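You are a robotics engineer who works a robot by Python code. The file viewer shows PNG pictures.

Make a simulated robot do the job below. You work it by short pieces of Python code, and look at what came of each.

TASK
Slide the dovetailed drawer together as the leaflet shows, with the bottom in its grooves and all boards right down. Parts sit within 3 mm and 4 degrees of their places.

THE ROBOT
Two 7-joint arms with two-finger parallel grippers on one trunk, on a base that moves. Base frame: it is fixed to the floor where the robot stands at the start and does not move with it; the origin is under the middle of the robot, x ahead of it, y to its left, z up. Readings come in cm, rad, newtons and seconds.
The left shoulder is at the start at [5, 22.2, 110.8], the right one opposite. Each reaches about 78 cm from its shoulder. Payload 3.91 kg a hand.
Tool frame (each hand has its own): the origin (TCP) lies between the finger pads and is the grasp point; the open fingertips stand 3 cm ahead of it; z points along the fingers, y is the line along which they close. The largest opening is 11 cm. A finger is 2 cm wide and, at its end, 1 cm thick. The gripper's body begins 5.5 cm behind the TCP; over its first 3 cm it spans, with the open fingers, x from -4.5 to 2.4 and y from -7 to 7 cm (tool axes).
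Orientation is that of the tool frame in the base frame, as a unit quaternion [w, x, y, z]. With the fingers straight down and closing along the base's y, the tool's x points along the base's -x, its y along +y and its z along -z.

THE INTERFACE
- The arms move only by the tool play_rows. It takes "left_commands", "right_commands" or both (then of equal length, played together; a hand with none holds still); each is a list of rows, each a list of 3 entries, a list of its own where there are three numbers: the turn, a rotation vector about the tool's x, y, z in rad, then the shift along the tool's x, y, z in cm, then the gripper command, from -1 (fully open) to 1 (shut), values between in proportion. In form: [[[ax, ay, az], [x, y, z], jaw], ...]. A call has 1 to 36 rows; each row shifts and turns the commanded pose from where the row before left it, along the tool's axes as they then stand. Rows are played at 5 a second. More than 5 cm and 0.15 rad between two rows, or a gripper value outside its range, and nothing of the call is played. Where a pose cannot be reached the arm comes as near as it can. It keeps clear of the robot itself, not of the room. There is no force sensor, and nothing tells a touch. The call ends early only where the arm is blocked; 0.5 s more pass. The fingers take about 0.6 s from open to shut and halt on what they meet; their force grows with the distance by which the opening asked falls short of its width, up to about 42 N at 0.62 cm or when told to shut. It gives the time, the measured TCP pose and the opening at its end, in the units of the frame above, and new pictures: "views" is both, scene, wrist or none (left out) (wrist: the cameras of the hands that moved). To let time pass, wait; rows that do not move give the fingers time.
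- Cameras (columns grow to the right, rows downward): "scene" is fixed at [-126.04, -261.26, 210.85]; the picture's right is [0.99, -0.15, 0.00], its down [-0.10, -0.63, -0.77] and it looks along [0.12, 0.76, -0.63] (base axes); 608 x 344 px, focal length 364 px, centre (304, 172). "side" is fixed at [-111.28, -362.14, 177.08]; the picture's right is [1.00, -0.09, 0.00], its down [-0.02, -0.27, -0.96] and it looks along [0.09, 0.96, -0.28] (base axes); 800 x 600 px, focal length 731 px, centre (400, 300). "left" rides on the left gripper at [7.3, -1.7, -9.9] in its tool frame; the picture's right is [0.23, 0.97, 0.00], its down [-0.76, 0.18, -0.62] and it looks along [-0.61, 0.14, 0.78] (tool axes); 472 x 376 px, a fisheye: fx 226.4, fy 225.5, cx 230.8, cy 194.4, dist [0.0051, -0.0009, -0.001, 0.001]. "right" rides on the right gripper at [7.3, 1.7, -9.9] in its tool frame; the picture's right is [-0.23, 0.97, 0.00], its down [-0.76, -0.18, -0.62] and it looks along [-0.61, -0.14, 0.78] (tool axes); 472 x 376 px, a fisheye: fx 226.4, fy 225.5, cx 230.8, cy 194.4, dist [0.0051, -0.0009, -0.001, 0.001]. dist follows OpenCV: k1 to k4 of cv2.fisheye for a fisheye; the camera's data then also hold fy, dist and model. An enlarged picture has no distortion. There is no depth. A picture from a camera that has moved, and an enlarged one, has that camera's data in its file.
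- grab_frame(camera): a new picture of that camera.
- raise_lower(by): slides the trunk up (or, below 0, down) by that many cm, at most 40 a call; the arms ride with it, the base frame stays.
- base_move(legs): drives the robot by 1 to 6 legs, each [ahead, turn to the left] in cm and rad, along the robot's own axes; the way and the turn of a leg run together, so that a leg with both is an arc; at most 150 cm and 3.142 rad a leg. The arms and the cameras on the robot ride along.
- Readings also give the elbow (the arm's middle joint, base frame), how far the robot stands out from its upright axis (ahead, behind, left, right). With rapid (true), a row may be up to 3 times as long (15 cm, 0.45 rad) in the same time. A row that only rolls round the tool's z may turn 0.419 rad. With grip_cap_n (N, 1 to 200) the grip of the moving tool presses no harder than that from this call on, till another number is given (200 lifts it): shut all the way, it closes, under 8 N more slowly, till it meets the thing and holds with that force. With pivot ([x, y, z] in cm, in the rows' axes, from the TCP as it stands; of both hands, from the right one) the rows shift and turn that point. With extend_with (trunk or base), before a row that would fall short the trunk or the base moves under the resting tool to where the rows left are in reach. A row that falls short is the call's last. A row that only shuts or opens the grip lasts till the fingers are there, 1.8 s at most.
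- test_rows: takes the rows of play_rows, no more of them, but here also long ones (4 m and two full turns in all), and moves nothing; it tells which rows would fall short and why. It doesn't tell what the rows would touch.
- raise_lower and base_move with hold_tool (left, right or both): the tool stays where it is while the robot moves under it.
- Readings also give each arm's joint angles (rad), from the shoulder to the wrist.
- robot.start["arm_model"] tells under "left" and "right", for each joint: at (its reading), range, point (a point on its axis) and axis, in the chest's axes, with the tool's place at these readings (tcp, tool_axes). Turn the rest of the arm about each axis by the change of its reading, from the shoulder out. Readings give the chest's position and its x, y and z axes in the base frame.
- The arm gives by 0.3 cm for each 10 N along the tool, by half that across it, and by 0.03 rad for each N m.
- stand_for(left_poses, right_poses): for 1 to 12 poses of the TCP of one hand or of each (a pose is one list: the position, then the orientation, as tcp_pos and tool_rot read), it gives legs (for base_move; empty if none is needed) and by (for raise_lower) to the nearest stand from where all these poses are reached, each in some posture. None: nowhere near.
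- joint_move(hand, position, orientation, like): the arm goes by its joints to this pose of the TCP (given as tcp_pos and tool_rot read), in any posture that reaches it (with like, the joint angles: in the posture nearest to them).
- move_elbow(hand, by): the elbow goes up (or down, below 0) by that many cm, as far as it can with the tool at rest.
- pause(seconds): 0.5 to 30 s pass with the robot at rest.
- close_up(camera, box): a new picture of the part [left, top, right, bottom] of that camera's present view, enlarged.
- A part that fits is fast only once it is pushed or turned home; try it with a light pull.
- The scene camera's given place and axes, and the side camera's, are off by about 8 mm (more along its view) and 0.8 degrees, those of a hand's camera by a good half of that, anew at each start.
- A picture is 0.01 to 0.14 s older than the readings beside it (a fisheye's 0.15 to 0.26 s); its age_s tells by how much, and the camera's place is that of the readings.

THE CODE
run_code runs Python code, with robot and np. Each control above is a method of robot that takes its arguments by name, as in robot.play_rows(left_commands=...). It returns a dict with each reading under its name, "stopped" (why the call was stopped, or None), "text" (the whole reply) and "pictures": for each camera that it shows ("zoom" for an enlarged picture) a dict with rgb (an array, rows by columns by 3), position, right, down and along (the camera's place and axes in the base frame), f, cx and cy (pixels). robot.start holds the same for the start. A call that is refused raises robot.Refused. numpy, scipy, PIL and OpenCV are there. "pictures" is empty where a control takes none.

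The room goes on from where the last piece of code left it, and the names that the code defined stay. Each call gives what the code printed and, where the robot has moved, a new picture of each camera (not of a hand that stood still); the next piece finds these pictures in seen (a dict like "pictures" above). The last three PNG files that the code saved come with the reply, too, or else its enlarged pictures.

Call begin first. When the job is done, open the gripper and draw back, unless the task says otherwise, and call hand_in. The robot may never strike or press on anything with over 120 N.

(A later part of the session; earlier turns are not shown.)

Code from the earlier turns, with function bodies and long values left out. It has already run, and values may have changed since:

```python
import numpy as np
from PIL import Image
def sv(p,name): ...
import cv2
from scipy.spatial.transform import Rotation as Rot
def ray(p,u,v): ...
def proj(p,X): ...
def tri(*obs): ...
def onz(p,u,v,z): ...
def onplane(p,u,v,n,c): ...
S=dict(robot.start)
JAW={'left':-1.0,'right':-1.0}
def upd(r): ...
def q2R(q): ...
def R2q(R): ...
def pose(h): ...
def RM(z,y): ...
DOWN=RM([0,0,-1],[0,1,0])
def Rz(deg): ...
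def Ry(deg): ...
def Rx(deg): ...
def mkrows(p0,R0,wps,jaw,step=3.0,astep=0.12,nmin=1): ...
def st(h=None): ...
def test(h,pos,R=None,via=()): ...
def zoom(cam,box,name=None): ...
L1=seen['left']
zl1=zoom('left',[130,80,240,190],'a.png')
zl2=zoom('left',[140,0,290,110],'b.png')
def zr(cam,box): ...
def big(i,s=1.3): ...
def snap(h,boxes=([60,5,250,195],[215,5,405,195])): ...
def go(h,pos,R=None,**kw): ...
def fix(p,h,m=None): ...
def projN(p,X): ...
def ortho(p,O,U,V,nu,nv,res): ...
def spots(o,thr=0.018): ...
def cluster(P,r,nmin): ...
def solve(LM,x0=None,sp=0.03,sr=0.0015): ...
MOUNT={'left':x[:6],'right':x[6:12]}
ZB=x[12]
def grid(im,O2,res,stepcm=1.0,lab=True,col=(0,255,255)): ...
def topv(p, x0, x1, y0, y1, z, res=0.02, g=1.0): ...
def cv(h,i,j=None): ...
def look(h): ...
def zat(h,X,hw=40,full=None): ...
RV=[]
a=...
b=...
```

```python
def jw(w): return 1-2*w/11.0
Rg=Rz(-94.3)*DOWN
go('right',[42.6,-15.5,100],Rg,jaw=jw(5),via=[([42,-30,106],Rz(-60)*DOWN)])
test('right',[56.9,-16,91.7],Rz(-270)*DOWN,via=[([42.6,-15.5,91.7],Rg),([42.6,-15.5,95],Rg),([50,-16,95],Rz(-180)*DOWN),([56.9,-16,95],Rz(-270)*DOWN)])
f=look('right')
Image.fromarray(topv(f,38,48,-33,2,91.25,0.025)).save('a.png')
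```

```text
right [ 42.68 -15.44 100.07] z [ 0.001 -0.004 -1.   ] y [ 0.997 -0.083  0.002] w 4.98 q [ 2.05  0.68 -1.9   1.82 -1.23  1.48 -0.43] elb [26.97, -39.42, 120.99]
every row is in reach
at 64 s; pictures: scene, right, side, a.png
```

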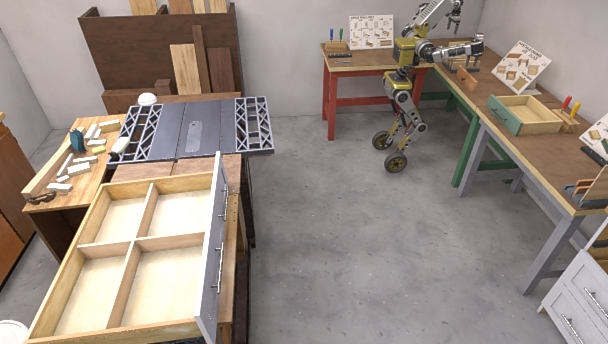

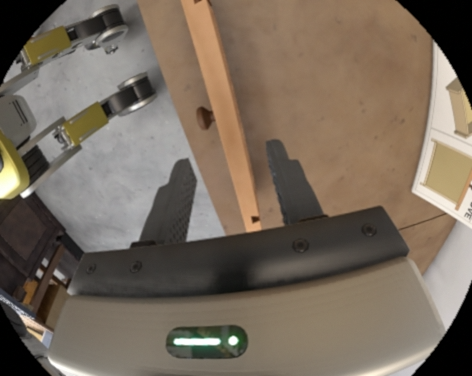

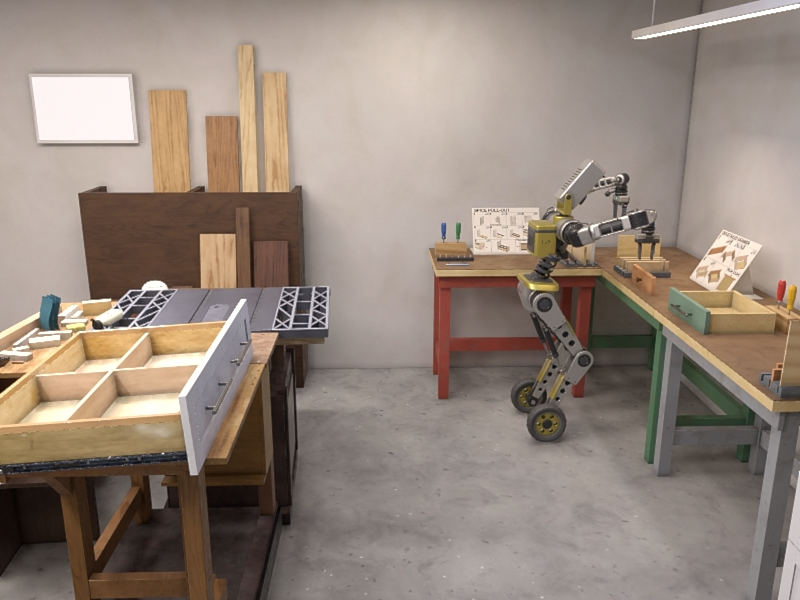

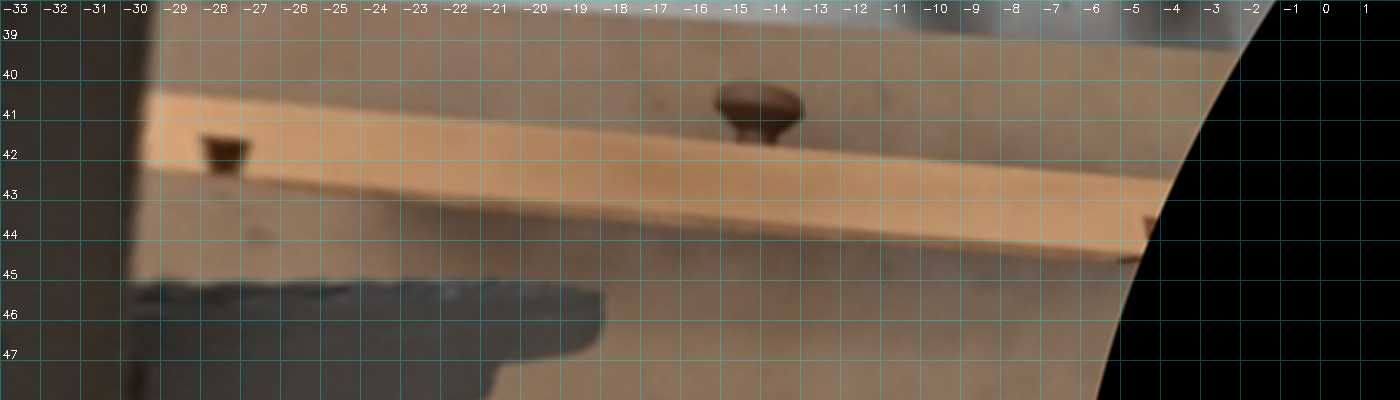

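```python
ims=[]
for k in range(3):
    f=look('right'); st('right'); print(S['time_s'],f['position'],f['right'],f['along'])
    ims.append(topv(f,39,46,-33,2,91.25,0.025))
    upd(robot.pause(seconds=1.0)); st('right')
Image.fromarray(np.vstack(ims)).save('a.png')
print(robot.grab_frame(camera='right').keys())
```

```text
right [ 42.68 -15.44 100.07] z [ 0.001 -0.004 -1.   ] y [ 0.997 -0.083  0.002] w 4.98 q [ 2.05  0.68 -1.9   1.82 -1.23  1.48 -0.43] elb [26.97, -39.42, 120.99]
64.0 [ 44.7995  -8.5448 110.3339] [ 0.9511 -0.3087  0.0093] [-0.1845 -0.592  -0.7845]
right [ 42.71 -15.45 100.1 ] z [-0.001  0.001 -1.   ] y [ 0.997 -0.078 -0.001] w 4.98 q [ 2.04  0.69 -1.9   1.82 -1.22  1.47 -0.44] elb [26.64, -39.48, 120.98]
right [ 42.71 -15.45 100.1 ] z [-0.001  0.001 -1.   ] y [ 0.997 -0.078 -0.001] w 4.98 q [ 2.04  0.69 -1.9   1.82 -1.22  1.47 -0.44] elb [26.64, -39.48, 120.98]
65.0 [ 44.9306  -8.4359 110.4635] [ 0.952  -0.3061  0.0056] [-0.1849 -0.5895 -0.7864]
right [ 42.71 -15.45 100.11] z [-0.001  0.001 -1.   ] y [ 0.997 -0.078 -0.001] w 4.98 q [ 2.05  0.69 -1.9   1.82 -1.22  1.47 -0.44] elb [26.64, -39.48, 120.98]
right [ 42.71 -15.45 100.11] z [-0.001  0.001 -1.   ] y [ 0.997 -0.078 -0.001] w 4.98 q [ 2.05  0.69 -1.9   1.82 -1.22  1.47 -0.44] elb [26.64, -39.48, 120.98]
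66.0 [ 44.9305  -8.4359 110.4635] [ 0.952  -0.3061  0.0058] [-0.1848 -0.5895 -0.7864]
right [ 42.71 -15.44 100.11] z [-0.001  0.001 -1.   ] y [ 0.997 -0.078 -0.001] w 4.98 q [ 2.05  0.69 -1.9   1.82 -1.22  1.47 -0.44] elb [26.64, -39.48, 120.98]
dict_keys(['stopped', 'text', 'taken', 'pictures'])
at 67 s; pictures: scene, side, a.png
```

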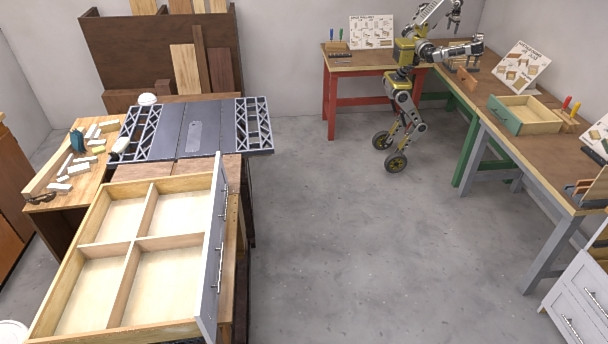

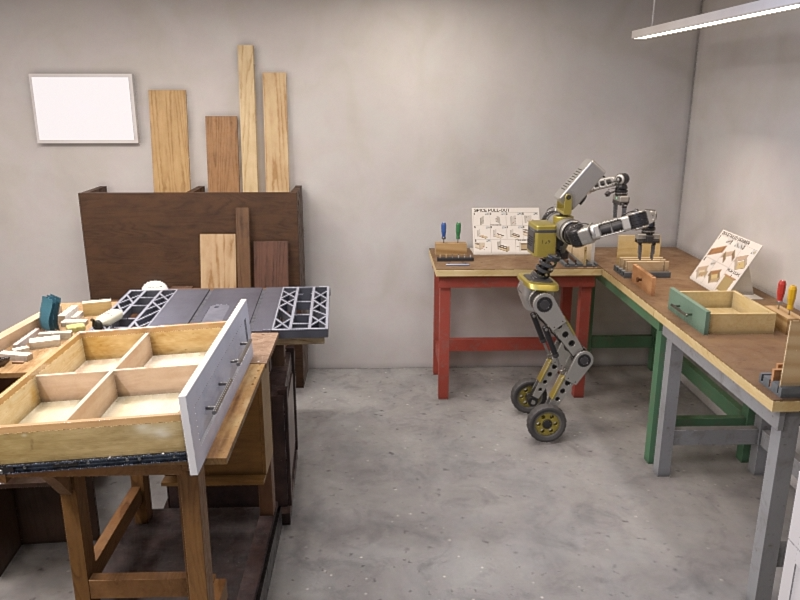

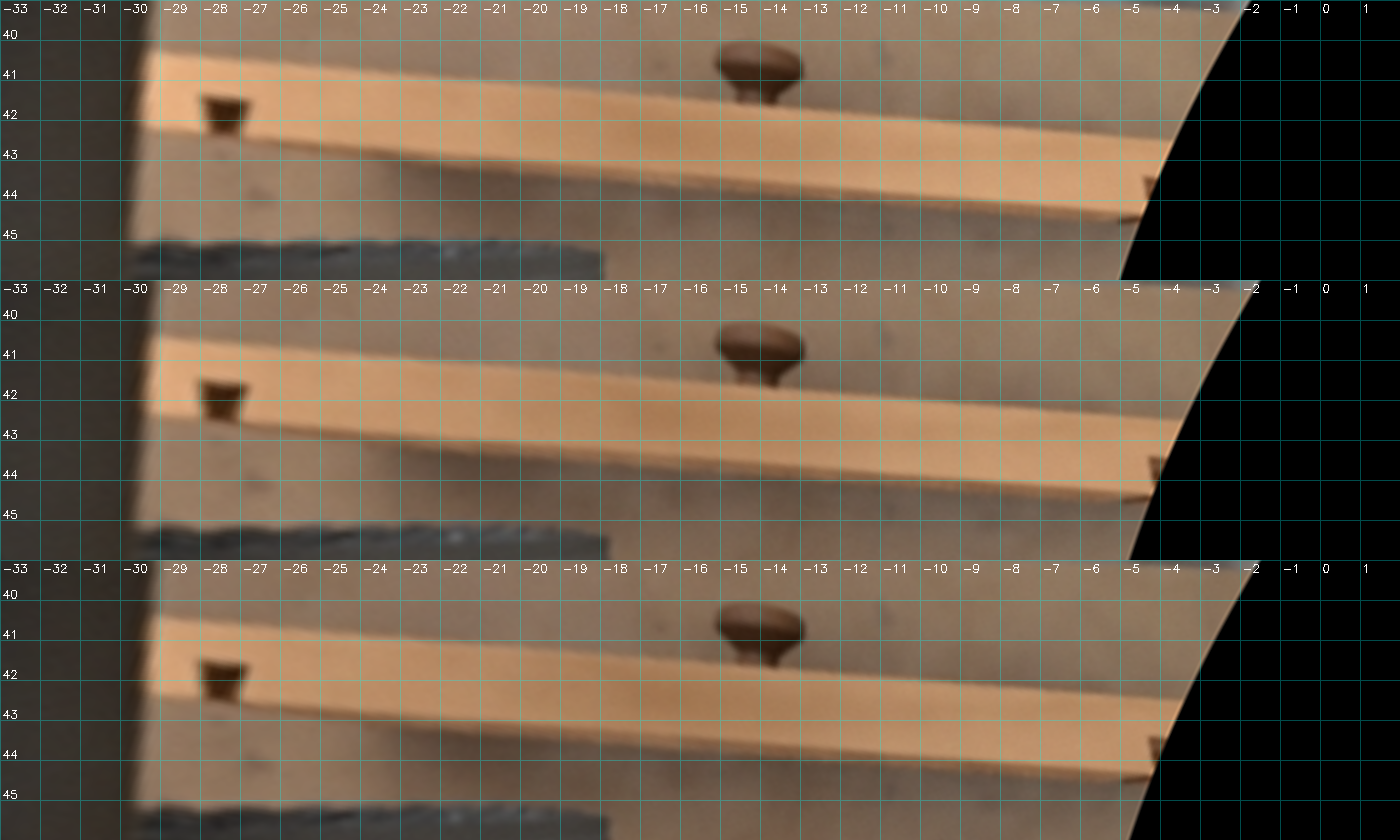

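```python
def rel(h,d=(0,0,0),rv=(0,0,0),piv=None,n=None,jaw=None,hold=0,quiet=False,**kw):
    """relative move in base axes; rv base rotvec (rad) about piv (base point)"""
    if jaw is not None: JAW[h]=jaw
    p0,R0=pose(h);dR=Rot.from_rotvec(rv);piv=p0 if piv is None else np.array(piv,float)
    p1=piv+dR.apply(p0-piv)+np.array(d,float)
    rows=mkrows(p0,R0,[(p1,dR*R0)],JAW[h],3.0,0.12,n or 1)+[[[0,0,0],[0,0,0],JAW[h]]]*hold
    r=upd(robot.play_rows(**{h+'_commands':rows},**kw))
    if r['stopped']: print('STOPPED',r['stopped'])
    if not quiet: st(h)
    return r
def grip(h,w=None,**kw):
    JAW[h]=1.0 if w is None else jw(w)
    r=upd(robot.play_rows(**{h+'_commands':[[[0,0,0],[0,0,0],JAW[h]]]*3},**kw)); st(h); return r
go('right',[42.6,-15.5,91.7],Rg,step=1.5)
grip('right',grip_cap_n=30)
s0=zoom('side',[595,220,695,305])
rel('right',[0,0,0.5],n=3)
s1=zoom('side',[595,220,695,305])
Image.fromarray(np.hstack([s0['rgb'],s1['rgb']])).save('a.png')
```

```text
right [ 42.57 -15.48  91.59] z [-0.001  0.001 -1.   ] y [ 0.997 -0.078 -0.001] w 4.98 q [ 1.9   0.68 -1.99  1.86 -1.38  1.3  -0.39] elb [28.25, -39.34, 117.7]
right [ 42.53 -15.47  91.75] z [-0.001  0.001 -1.   ] y [ 0.997 -0.078 -0.001] w 1.9 q [ 1.91  0.68 -1.99  1.86 -1.37  1.3  -0.39] elb [28.25, -39.34, 117.7]
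right [ 42.67 -15.59  92.2 ] z [-0.001  0.001 -1.   ] y [ 0.997 -0.078 -0.001] w 1.9 q [ 1.91  0.68 -1.99  1.86 -1.37  1.31 -0.4 ] elb [28.12, -39.57, 118.12]
at 71 s; pictures: scene, right, side, a.png
```

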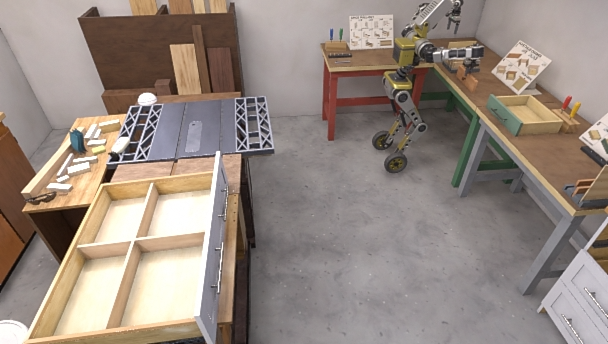

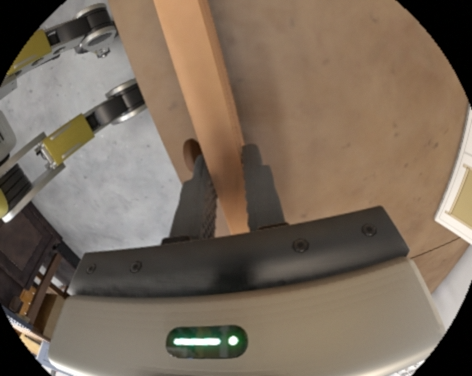

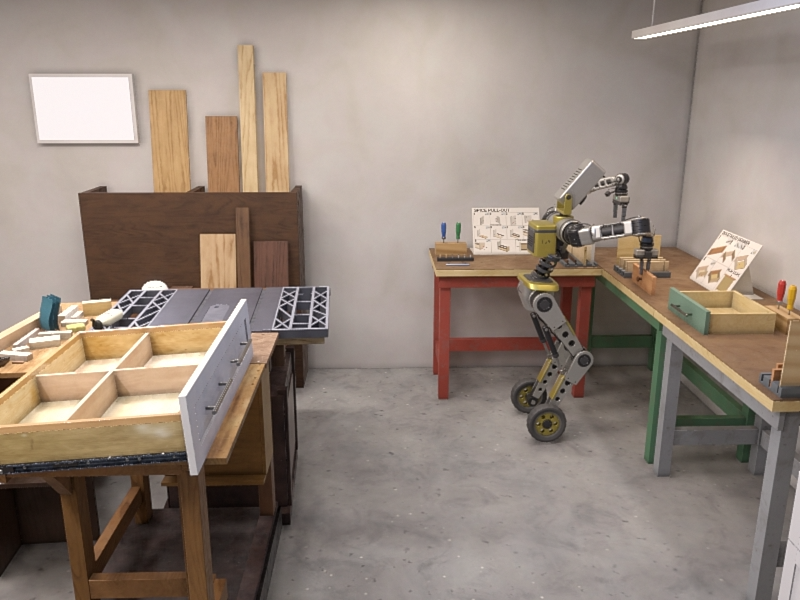

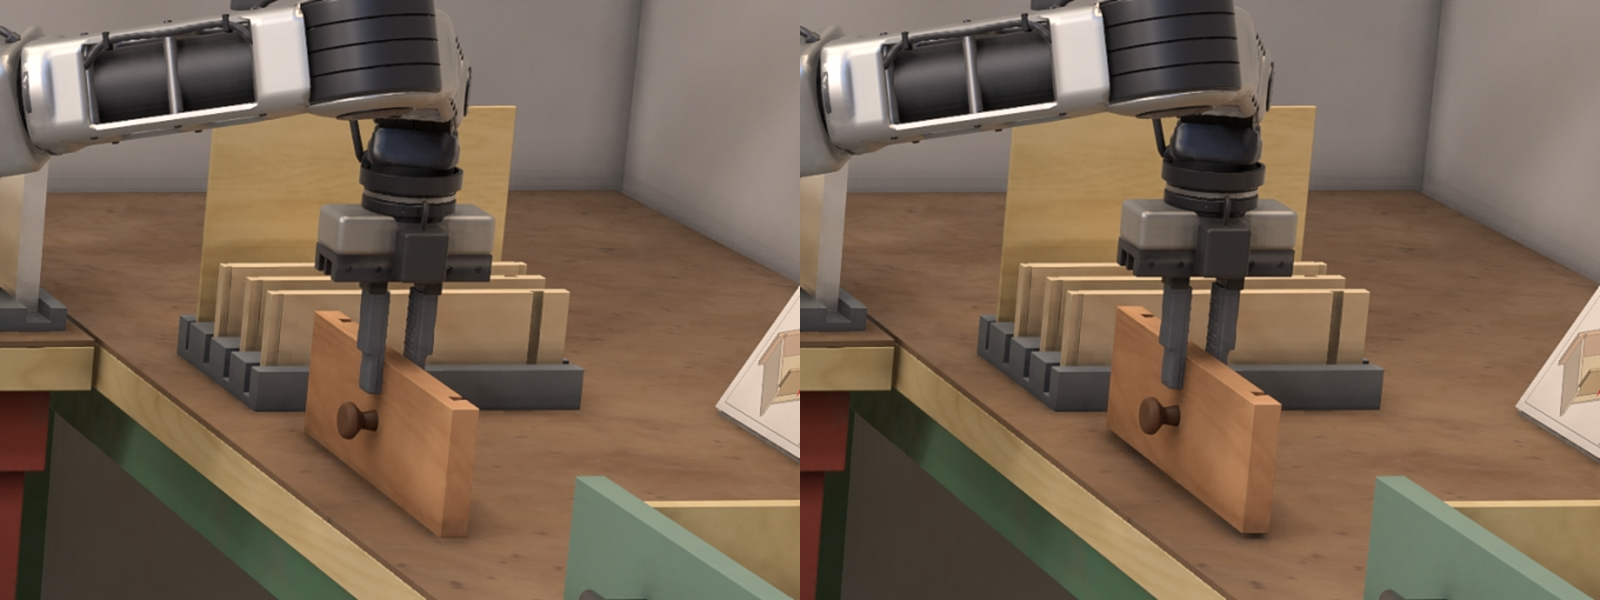

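```python
go('right',[56.9,-16,93.2],Rz(-270)*DOWN,via=[([42.6,-15.5,94.5],Rg),([51,-16,94.5],Rg),([52,-16,94.5],Rz(-180)*DOWN),([56.9,-16,94.5],Rz(-270)*DOWN)],step=2,astep=0.1)
upd(robot.pause(seconds=0.5)); st('right')
sv(zoom('side',[610,220,710,305]),'a.png')
```

```text
right [ 56.89 -15.8   93.25] z [ 0.    -0.006 -1.   ] y [-1.    -0.011  0.   ] w 1.9 q [ 1.9   0.32 -2.2   1.08 -1.04  1.3   2.15] elb [32.39, -29.84, 119.09]
right [ 56.89 -15.77  93.27] z [ 0.    -0.006 -1.   ] y [-1.    -0.014  0.   ] w 1.9 q [ 1.9   0.31 -2.2   1.08 -1.04  1.3   2.15] elb [32.62, -29.84, 118.96]
at 80 s; pictures: scene, right, side, a.png
```

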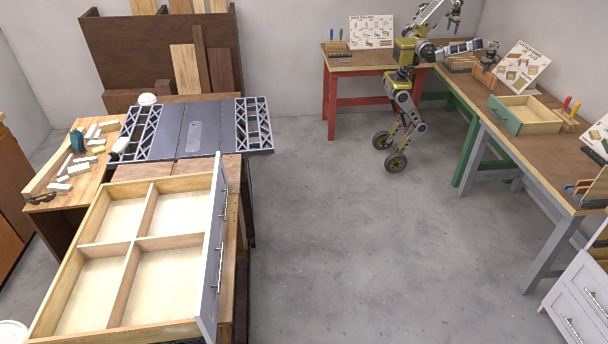

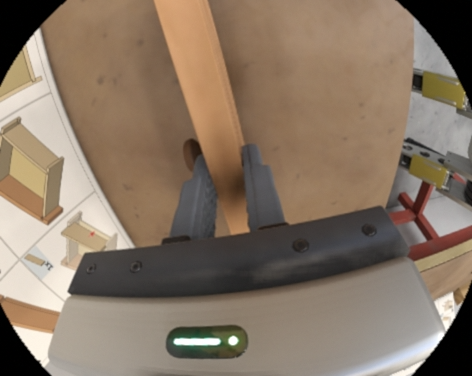

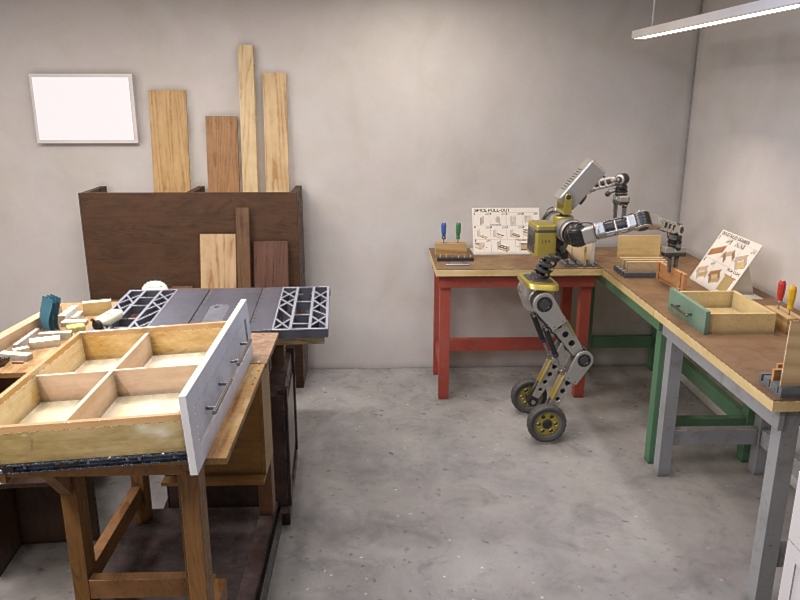

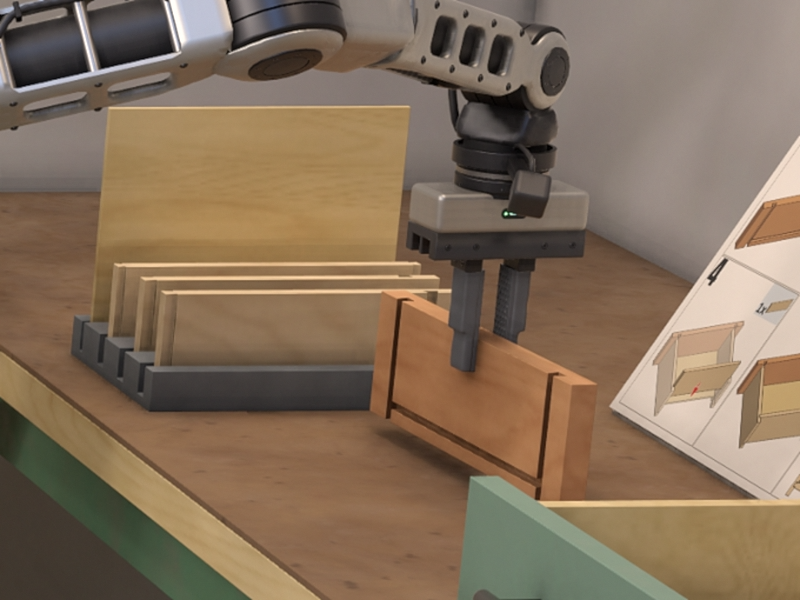

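```python
rel('right',[0,0,-1.0],rv=[0.004,0,-0.008],n=3)
rel('right',[0,0,-0.62],n=4)
grip('right',2.6)
grip('right',5)
rel('right',[0,0,9],n=4)
upd(robot.pause(seconds=0.5))
f=look('right')
Image.fromarray(topv(f,52,61,-33,2,91.25,0.025)).save('a.png')
sv(zoom('side',[610,220,710,305]),'b.png')
```

```text
right [ 56.87 -15.85  92.28] z [ 0.003  0.003 -1.   ] y [-1.     0.004 -0.003] w 1.9 q [ 1.89  0.32 -2.2   1.09 -1.04  1.27  2.17] elb [32.82, -29.96, 118.63]
right [ 56.67 -15.84  91.87] z [ 0.003 -0.    -1.   ] y [-1.     0.006 -0.003] w 1.9 q [ 1.88  0.32 -2.2   1.09 -1.04  1.26  2.17] elb [32.63, -29.82, 118.43]
right [ 56.79 -16.03  91.76] z [ 0.001 -0.001 -1.   ] y [-1.     0.006 -0.001] w 2.57 q [ 1.88  0.32 -2.2   1.09 -1.04  1.26  2.17] elb [32.62, -29.9, 118.32]
right [ 56.79 -16.03  91.76] z [ 0.001 -0.001 -1.   ] y [-1.     0.006 -0.001] w 4.97 q [ 1.88  0.32 -2.2   1.09 -1.04  1.26  2.17] elb [32.62, -29.9, 118.32]
right [ 56.84 -15.86 100.8 ] z [ 0.003 -0.    -1.   ] y [-1.     0.006 -0.003] w 4.97 q [ 2.01  0.31 -2.14  1.03 -0.99  1.45  2.14] elb [31.46, -29.78, 122.13]
at 86 s; pictures: scene, right, side, a.png, b.png
```

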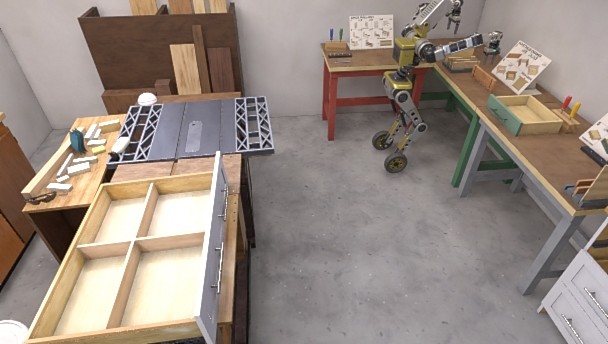

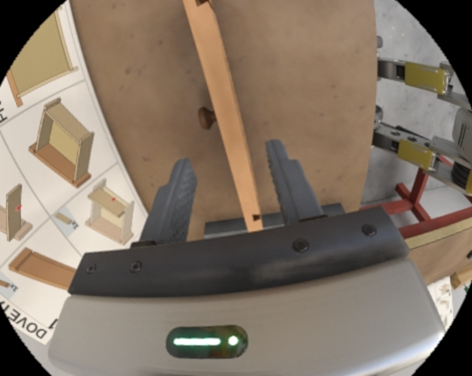

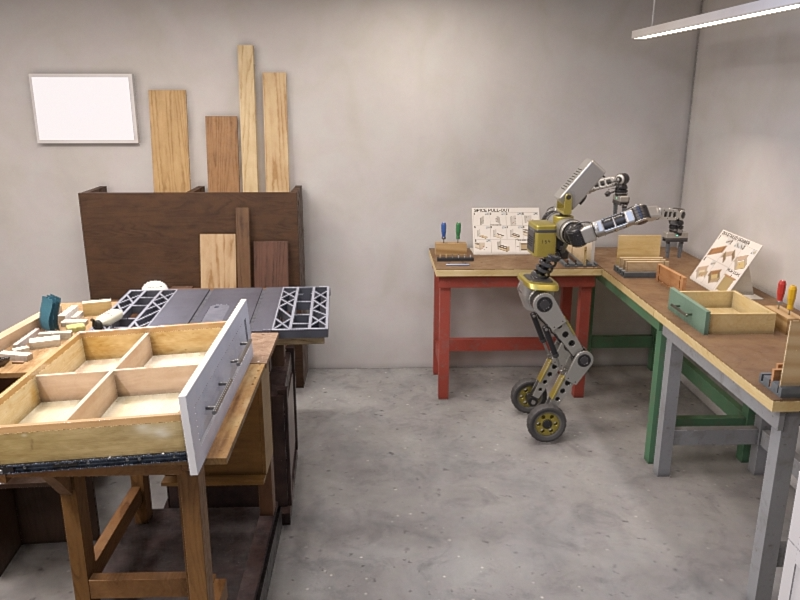

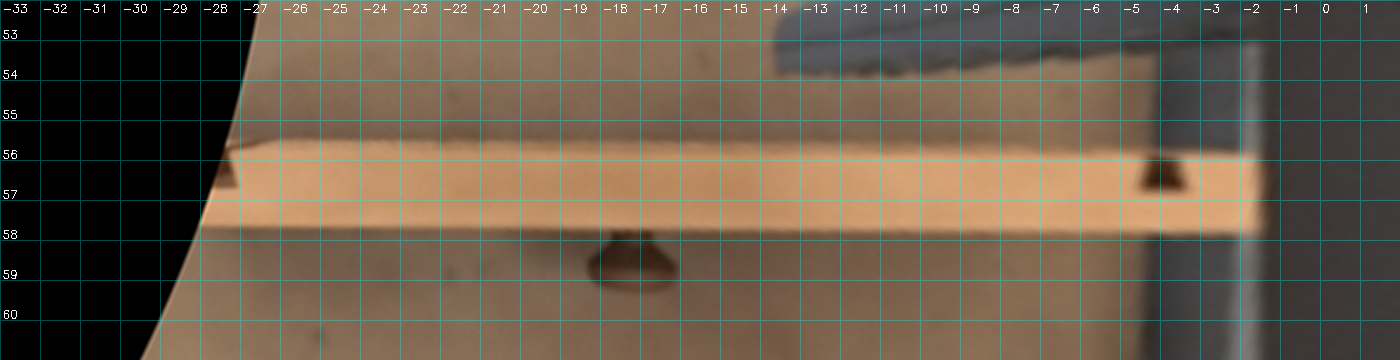

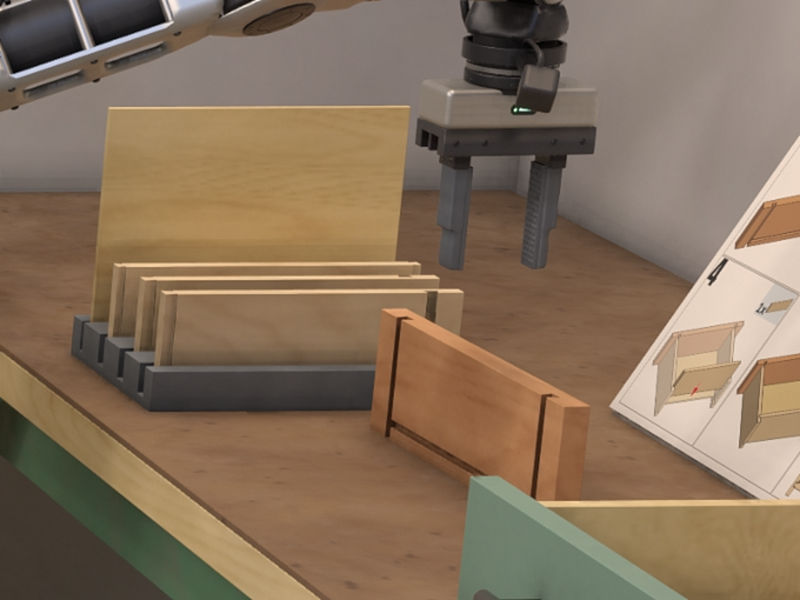

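```python
go('left',[34,36,116],DOWN)
Rs=Rz(-3.15)*DOWN
test('right',[47.45,7.3,89.5],Rs,via=[([48,-12,103],Rz(-180)*DOWN),([46,-8,103],Rz(-90)*DOWN),([47.45,7.3,103],Rs)])
go('right',[47.45,7.3,98],Rs,jaw=jw(3.0),via=[([52,-16,104],Rz(-270)*DOWN),([48,-12,104],Rz(-180)*DOWN),([46,-8,104],Rz(-90)*DOWN),([47.45,0,103],Rs)],astep=0.14)
upd(robot.pause(seconds=0.5)); st('right')
f=look('right')
Image.fromarray(topv(f,40,60,2,20,90.95,0.025)).save('a.png')
```

```text
left [ 33.92  36.18 115.92] z [-0.004 -0.004 -1.   ] y [-0.002  1.    -0.004] w 11.0 q [ 2.64  1.19 -2.04  1.78 -1.08  2.02 -2.53] elb [11.99, 49.29, 121.58]
every row is in reach
right [47.38  7.09 98.  ] z [ 0.002 -0.    -1.   ] y [0.05  0.999 0.   ] w 3.02 q [ 1.75 -0.06 -1.62  1.11 -1.39  1.59 -1.92] elb [34.22, -18.6, 115.92]
right [47.37  7.08 98.05] z [ 0.004  0.002 -1.   ] y [0.05  0.999 0.002] w 3.02 q [ 1.75 -0.06 -1.62  1.11 -1.39  1.59 -1.92] elb [33.94, -18.63, 115.96]
at 97 s; pictures: scene, right, left, side, a.png
```

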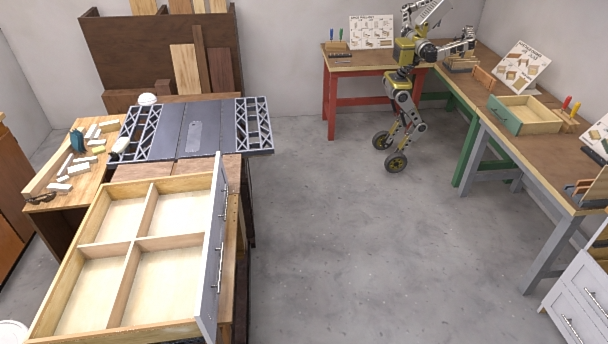

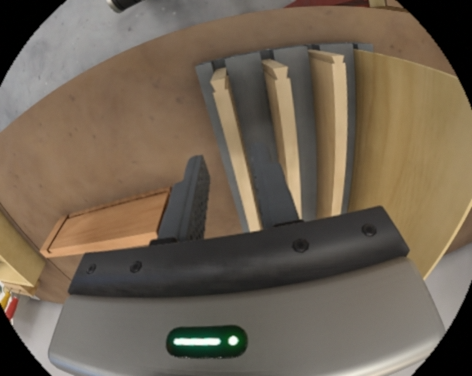

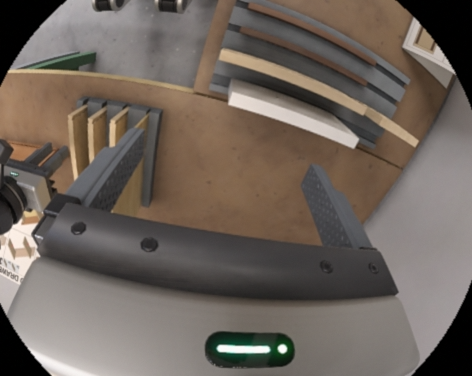

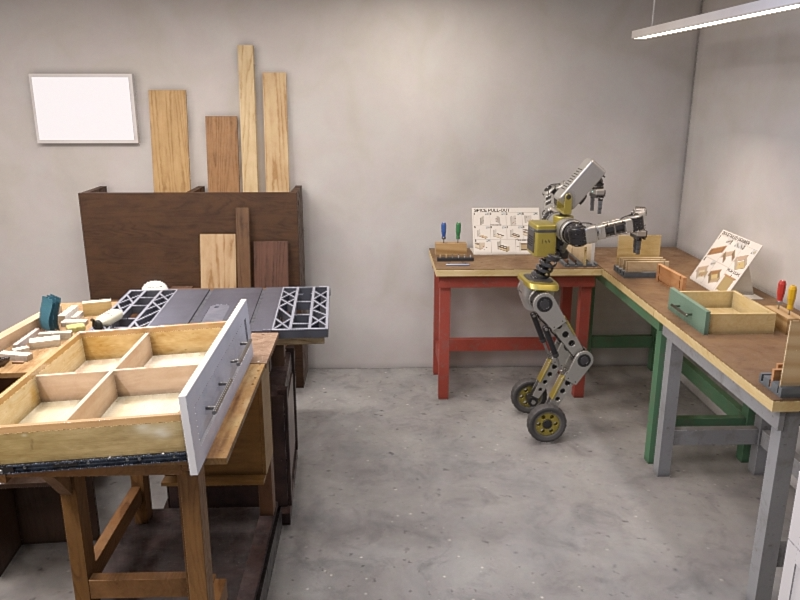

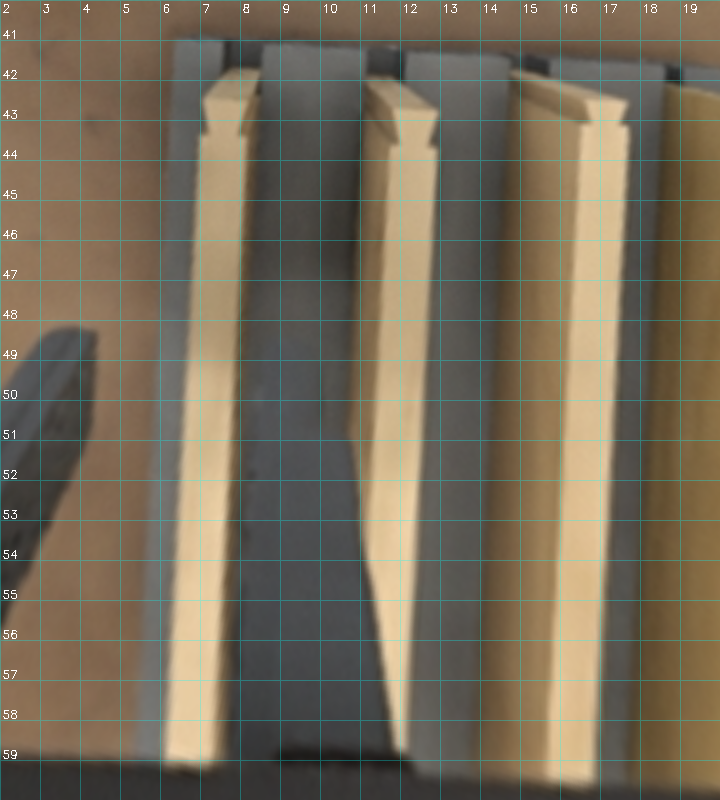

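```python
go('right',[47.45,7.33,89.5],Rs,step=1.5,via=[([47.45,7.33,96],Rs)])
grip('right',grip_cap_n=42)
upd(robot.pause(seconds=0.5)); st('right')
G1=look('right'); G1z=zat('right',[42.6,7.6,88],50,G1); G1p=pose('right')
rel('right',[0,0,3.5],n=5)
rel('right',[0,0,8],n=4)
upd(robot.pause(seconds=0.5)); st('right')
f=look('right')
u=projN(G1,np.array([42.6,7.6,88]));print(u)
z=zoom('right',[u[0]-50,max(u[1],50)-50,u[0]+50,max(u[1],50)+50])
Image.fromarray(np.hstack([G1z['rgb'],z['rgb']])).save('a.png')
sv(zoom('side',[600,205,700,285]),'b.png')
```

```text
right [47.46  7.43 89.5 ] z [ 0.002  0.002 -1.   ] y [0.05  0.999 0.002] w 3.02 q [ 1.62 -0.07 -1.74  1.12 -1.45  1.44 -1.92] elb [34.27, -18.14, 112.17]
right [47.47  7.36 89.44] z [-0.006  0.002 -1.   ] y [0.05  0.999 0.002] w 1.16 q [ 1.62 -0.07 -1.74  1.11 -1.44  1.44 -1.92] elb [34.59, -18.1, 112.07]
right [47.46  7.37 89.44] z [-0.006  0.002 -1.   ] y [0.05  0.999 0.002] w 1.16 q [ 1.62 -0.07 -1.74  1.11 -1.44  1.44 -1.92] elb [34.59, -18.1, 112.07]
right [47.34  7.41 92.88] z [-0.004  0.002 -1.   ] y [0.05  0.999 0.002] w 1.16 q [ 1.68 -0.06 -1.7   1.12 -1.41  1.5  -1.92] elb [34.61, -18.08, 113.71]
right [ 47.33   7.43 100.99] z [-0.004  0.002 -1.   ] y [0.05  0.999 0.002] w 1.16 q [ 1.81 -0.08 -1.61  1.06 -1.33  1.64 -1.95] elb [33.96, -18.06, 117.72]
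right [ 47.37   7.41 100.95] z [-0.004  0.002 -1.   ] y [0.05  0.999 0.002] w 1.16 q [ 1.81 -0.08 -1.61  1.06 -1.33  1.64 -1.95] elb [33.96, -18.06, 117.72]
[205.2732  97.2114]
at 104 s; pictures: scene, right, side, a.png, b.png
```

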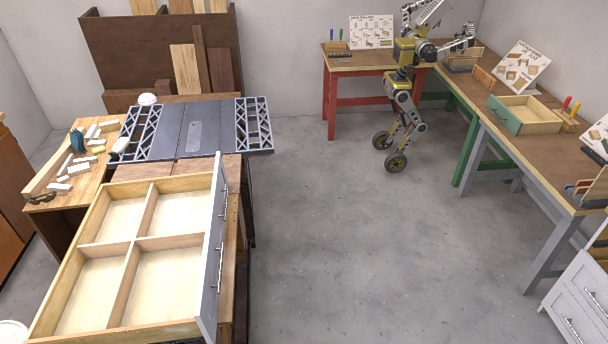

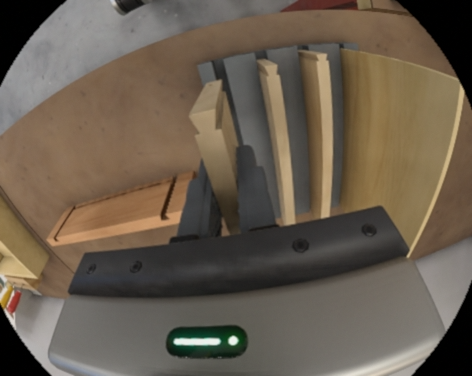

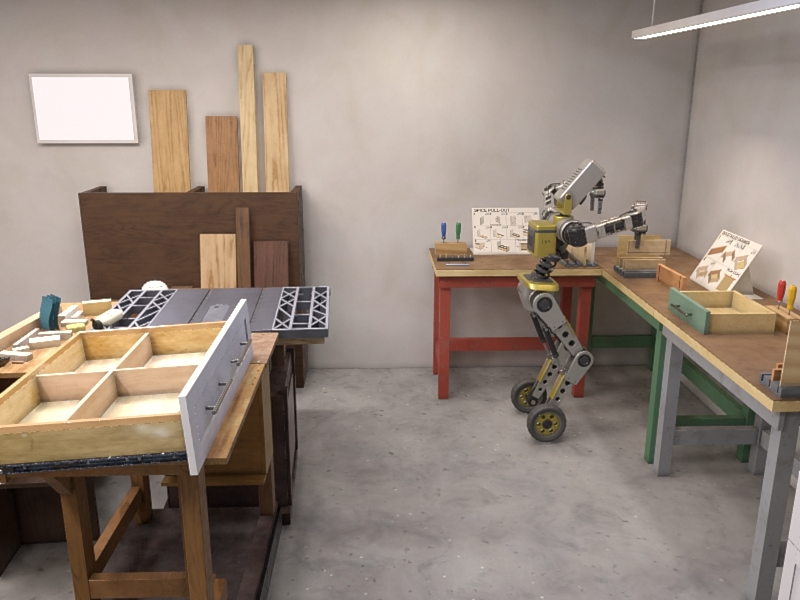

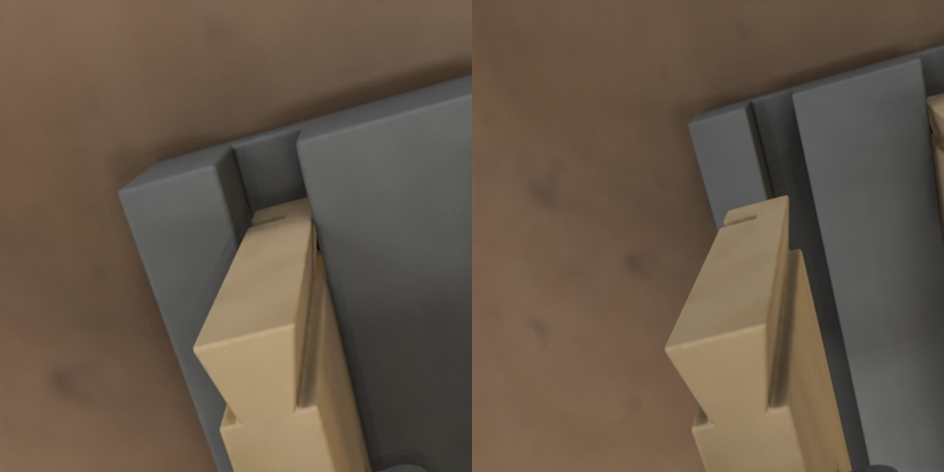

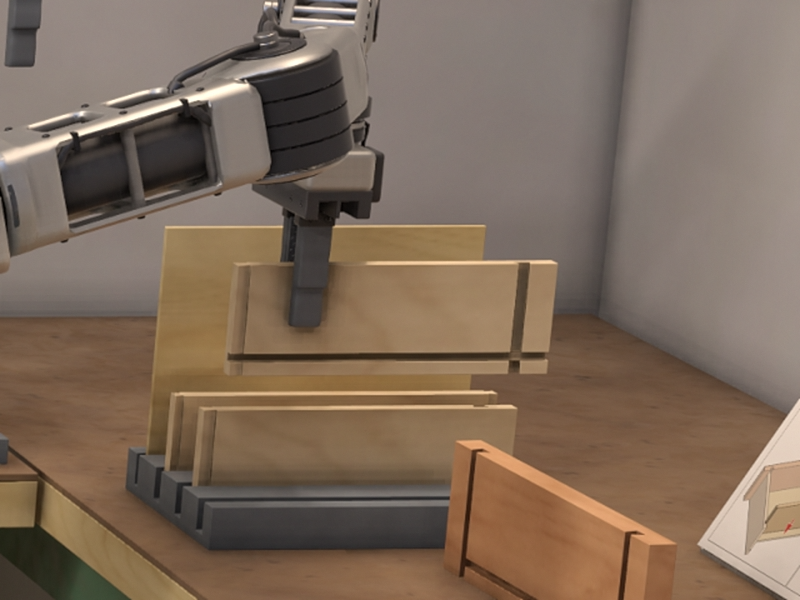

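```python
Ri=Rz(-180.3)*DOWN
go('right',[50.2,-27.8,98.6],Ri,via=[([47,-15,101.5],Rs),([47,-22,101.5],Rz(-90)*DOWN),([49,-27.8,101],Ri)],step=2.5,astep=0.1)
upd(robot.pause(seconds=0.5)); st('right')
f=look('right'); z=zat('right',[56,-27.8,91.25],40,f)
Image.fromarray(np.hstack([cv2.resize(z['rgb'],(800,800),interpolation=cv2.INTER_CUBIC),topv(z,54,58,-30,-26,91.25,0.005,0.5)])).save('a.png')
sv(zoom('side',[620,215,720,295]),'b.png')
```

```text
right [ 50.07 -27.85  98.8 ] z [ 0.006 -0.006 -1.   ] y [-0.008 -1.     0.006] w 1.16 q [ 1.91  0.84 -1.85  1.49 -1.35  1.56  0.63] elb [25.42, -43.08, 117.37]
right [ 50.05 -27.86  98.77] z [ 0.006 -0.006 -1.   ] y [-0.008 -1.     0.006] w 1.16 q [ 1.91  0.84 -1.85  1.49 -1.35  1.56  0.63] elb [25.28, -42.97, 117.37]
at 113 s; pictures: scene, right, side, a.png, b.png
```

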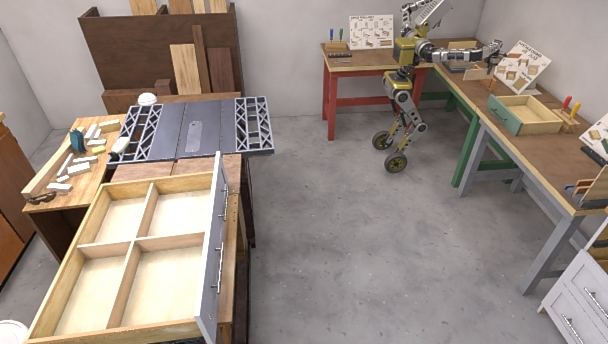

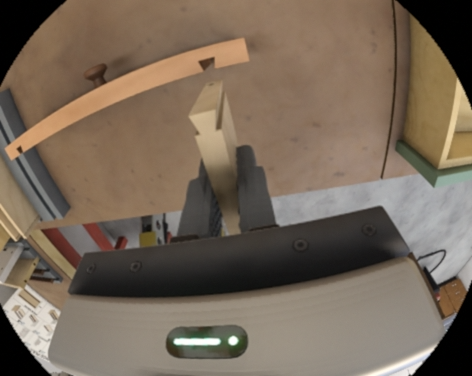

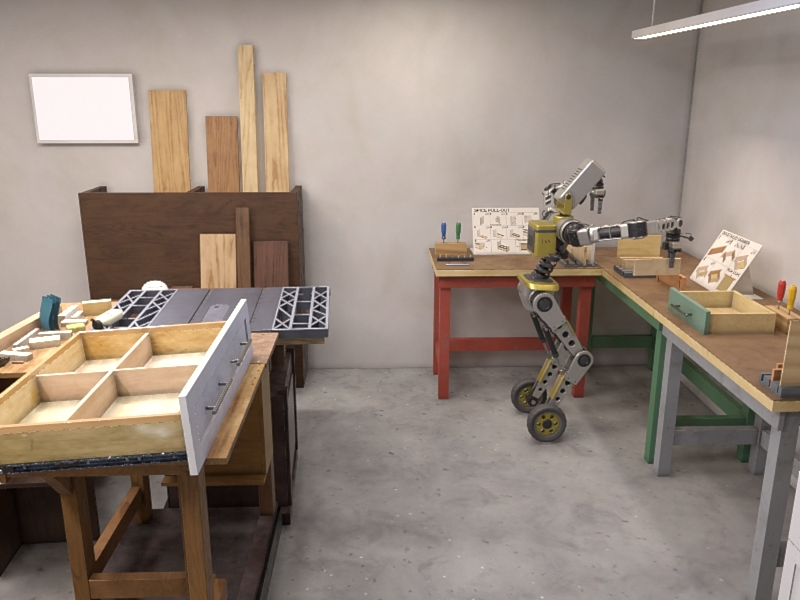

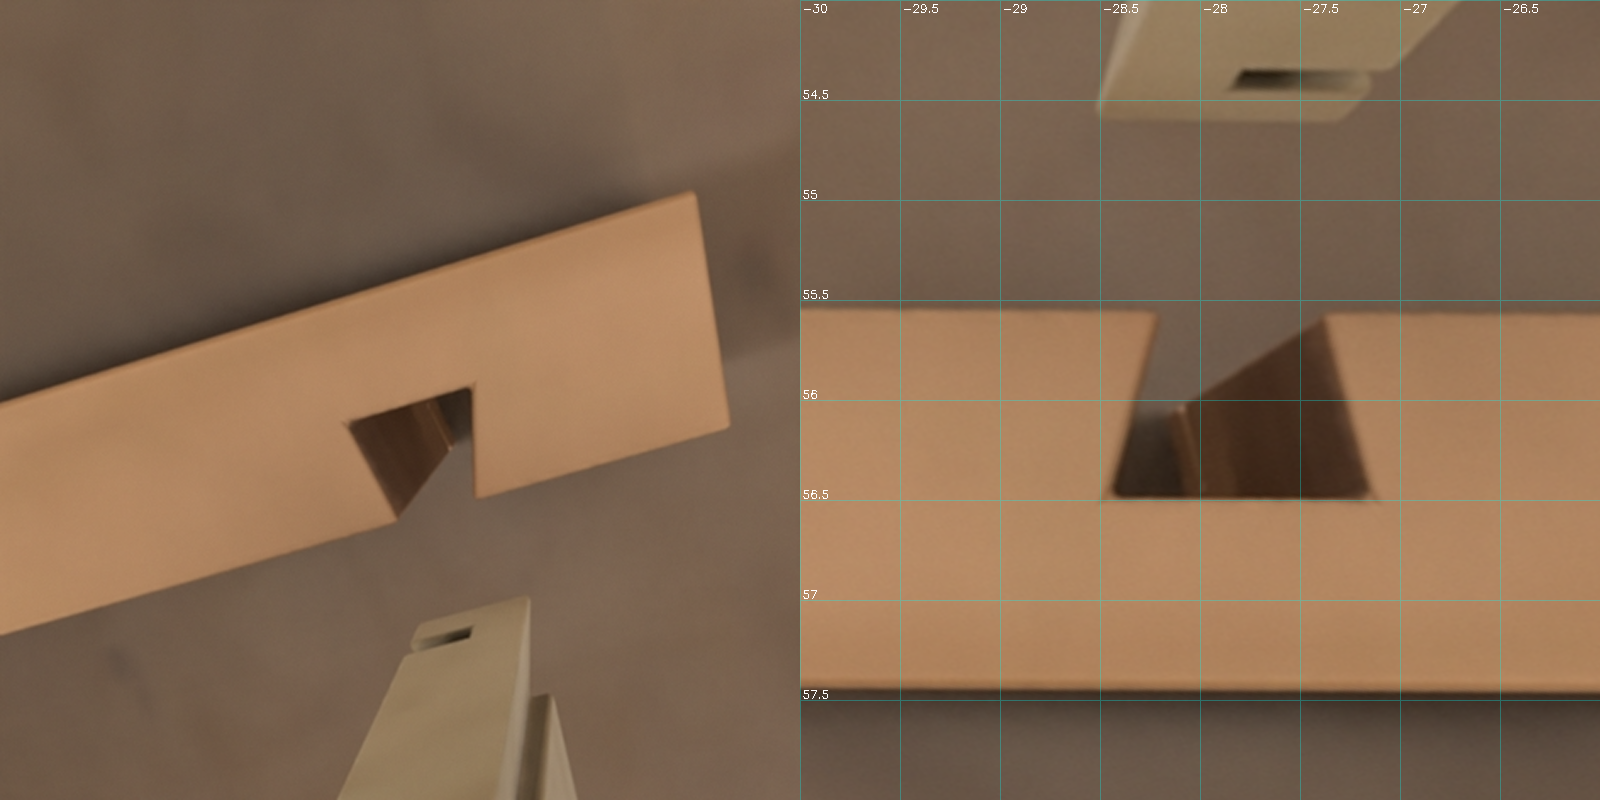

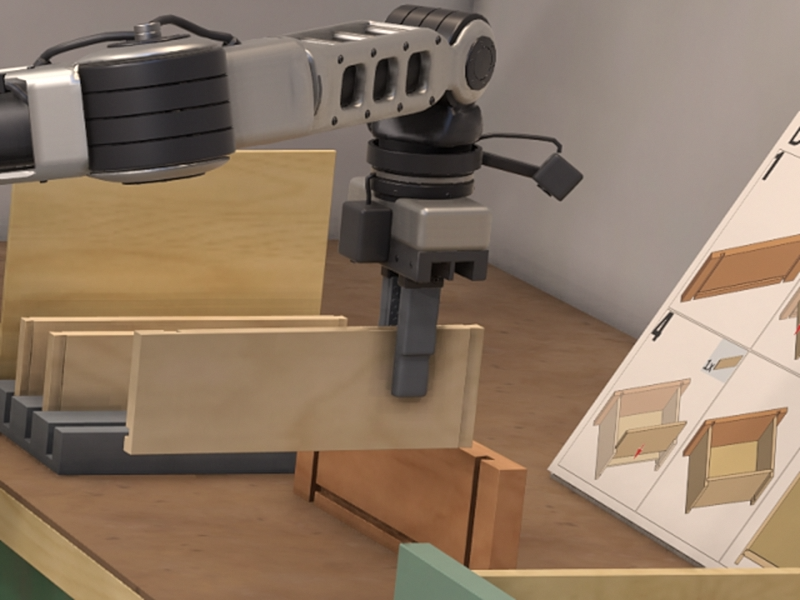

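```python
def jv(h,X,z0,half=2.0,hw=40,res=0.005,pause=True):
    if pause: upd(robot.pause(seconds=0.5))
    f=look(h); z=zat(h,[X[0],X[1],z0],hw,f); print('cam',z['position'].round(2))
    return z,topv(z,X[0]-half,X[0]+half,X[1]-half,X[1]+half,z0,res,0.5)
p,_=pose('right')
rel('right',[1.4,0.18,-0.6],rv=[0.004,0.004,0],piv=p+[5,0,-6.5],n=4)
z,t=jv('right',[56,-28],91.25)
s=zoom('side',[660,255,700,285])
Image.fromarray(t).save('a.png'); sv(s,'b.png')
```

```text
right [ 51.58 -27.82  98.07] z [-0.002 -0.002 -1.   ] y [-0.01  -1.     0.002] w 1.16 q [ 1.88  0.79 -1.85  1.41 -1.35  1.56  0.6 ] elb [26.54, -42.17, 117.04]
cam [ 58.6  -29.54 108.24]
at 115 s; pictures: scene, right, side, a.png, b.png
```

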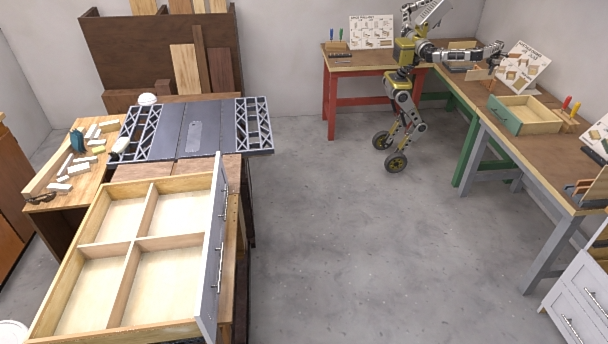

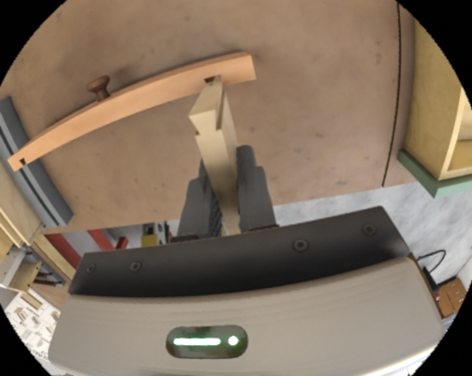

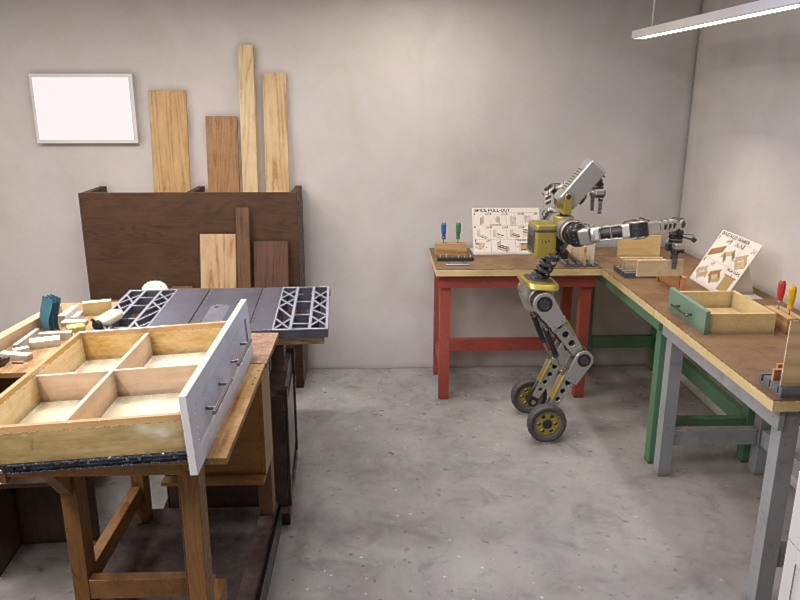

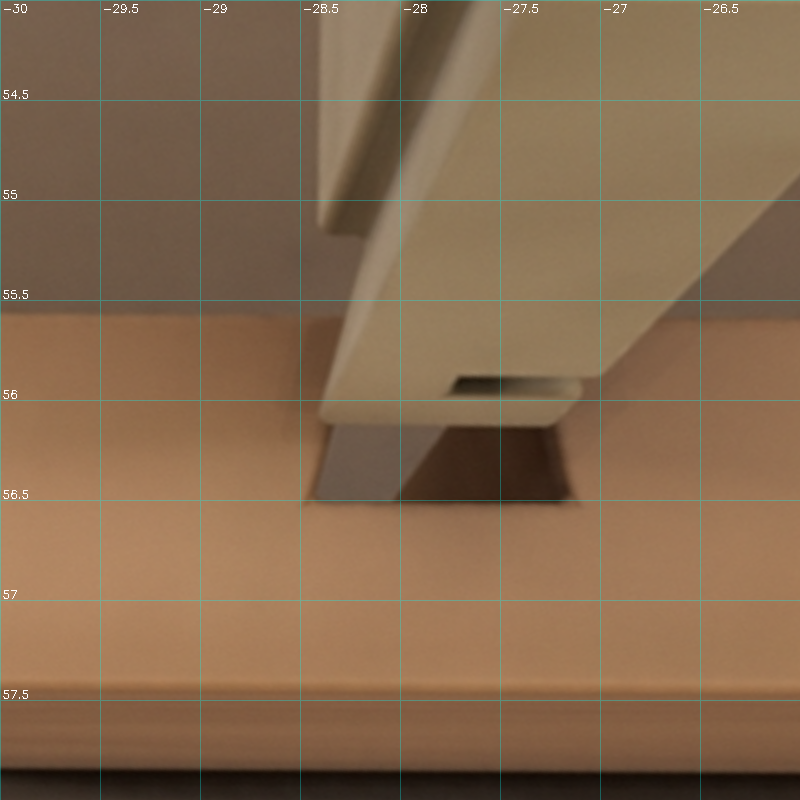

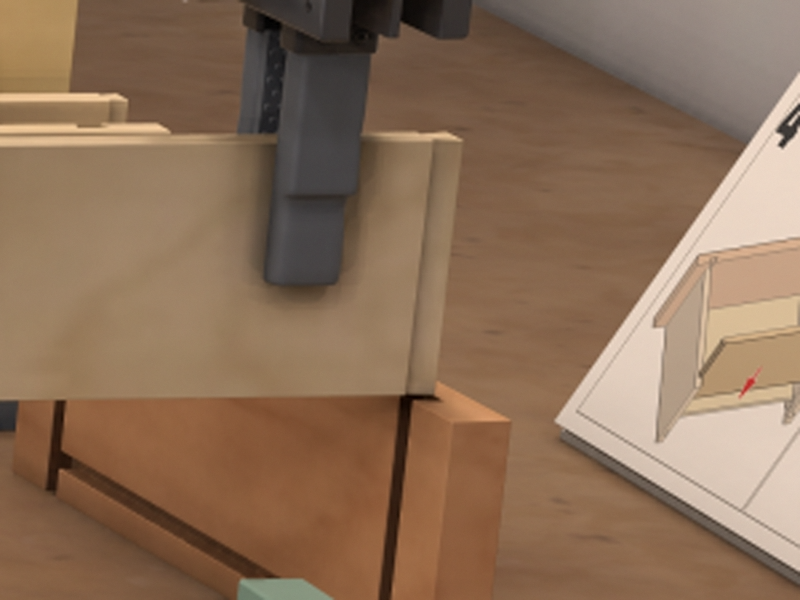

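```python
rel('right',[0.28,0.045,0],n=2)
z,t=jv('right',[56,-28],91.25)
Image.fromarray(t).save('a.png')
```

```text
right [ 51.71 -27.71  97.99] z [-0.    -0.002 -1.   ] y [-0.01  -1.     0.002] w 1.16 q [ 1.88  0.78 -1.85  1.4  -1.35  1.56  0.59] elb [26.49, -41.8, 117.04]
cam [ 58.89 -29.32 108.36]
at 116 s; pictures: scene, side, a.png
```

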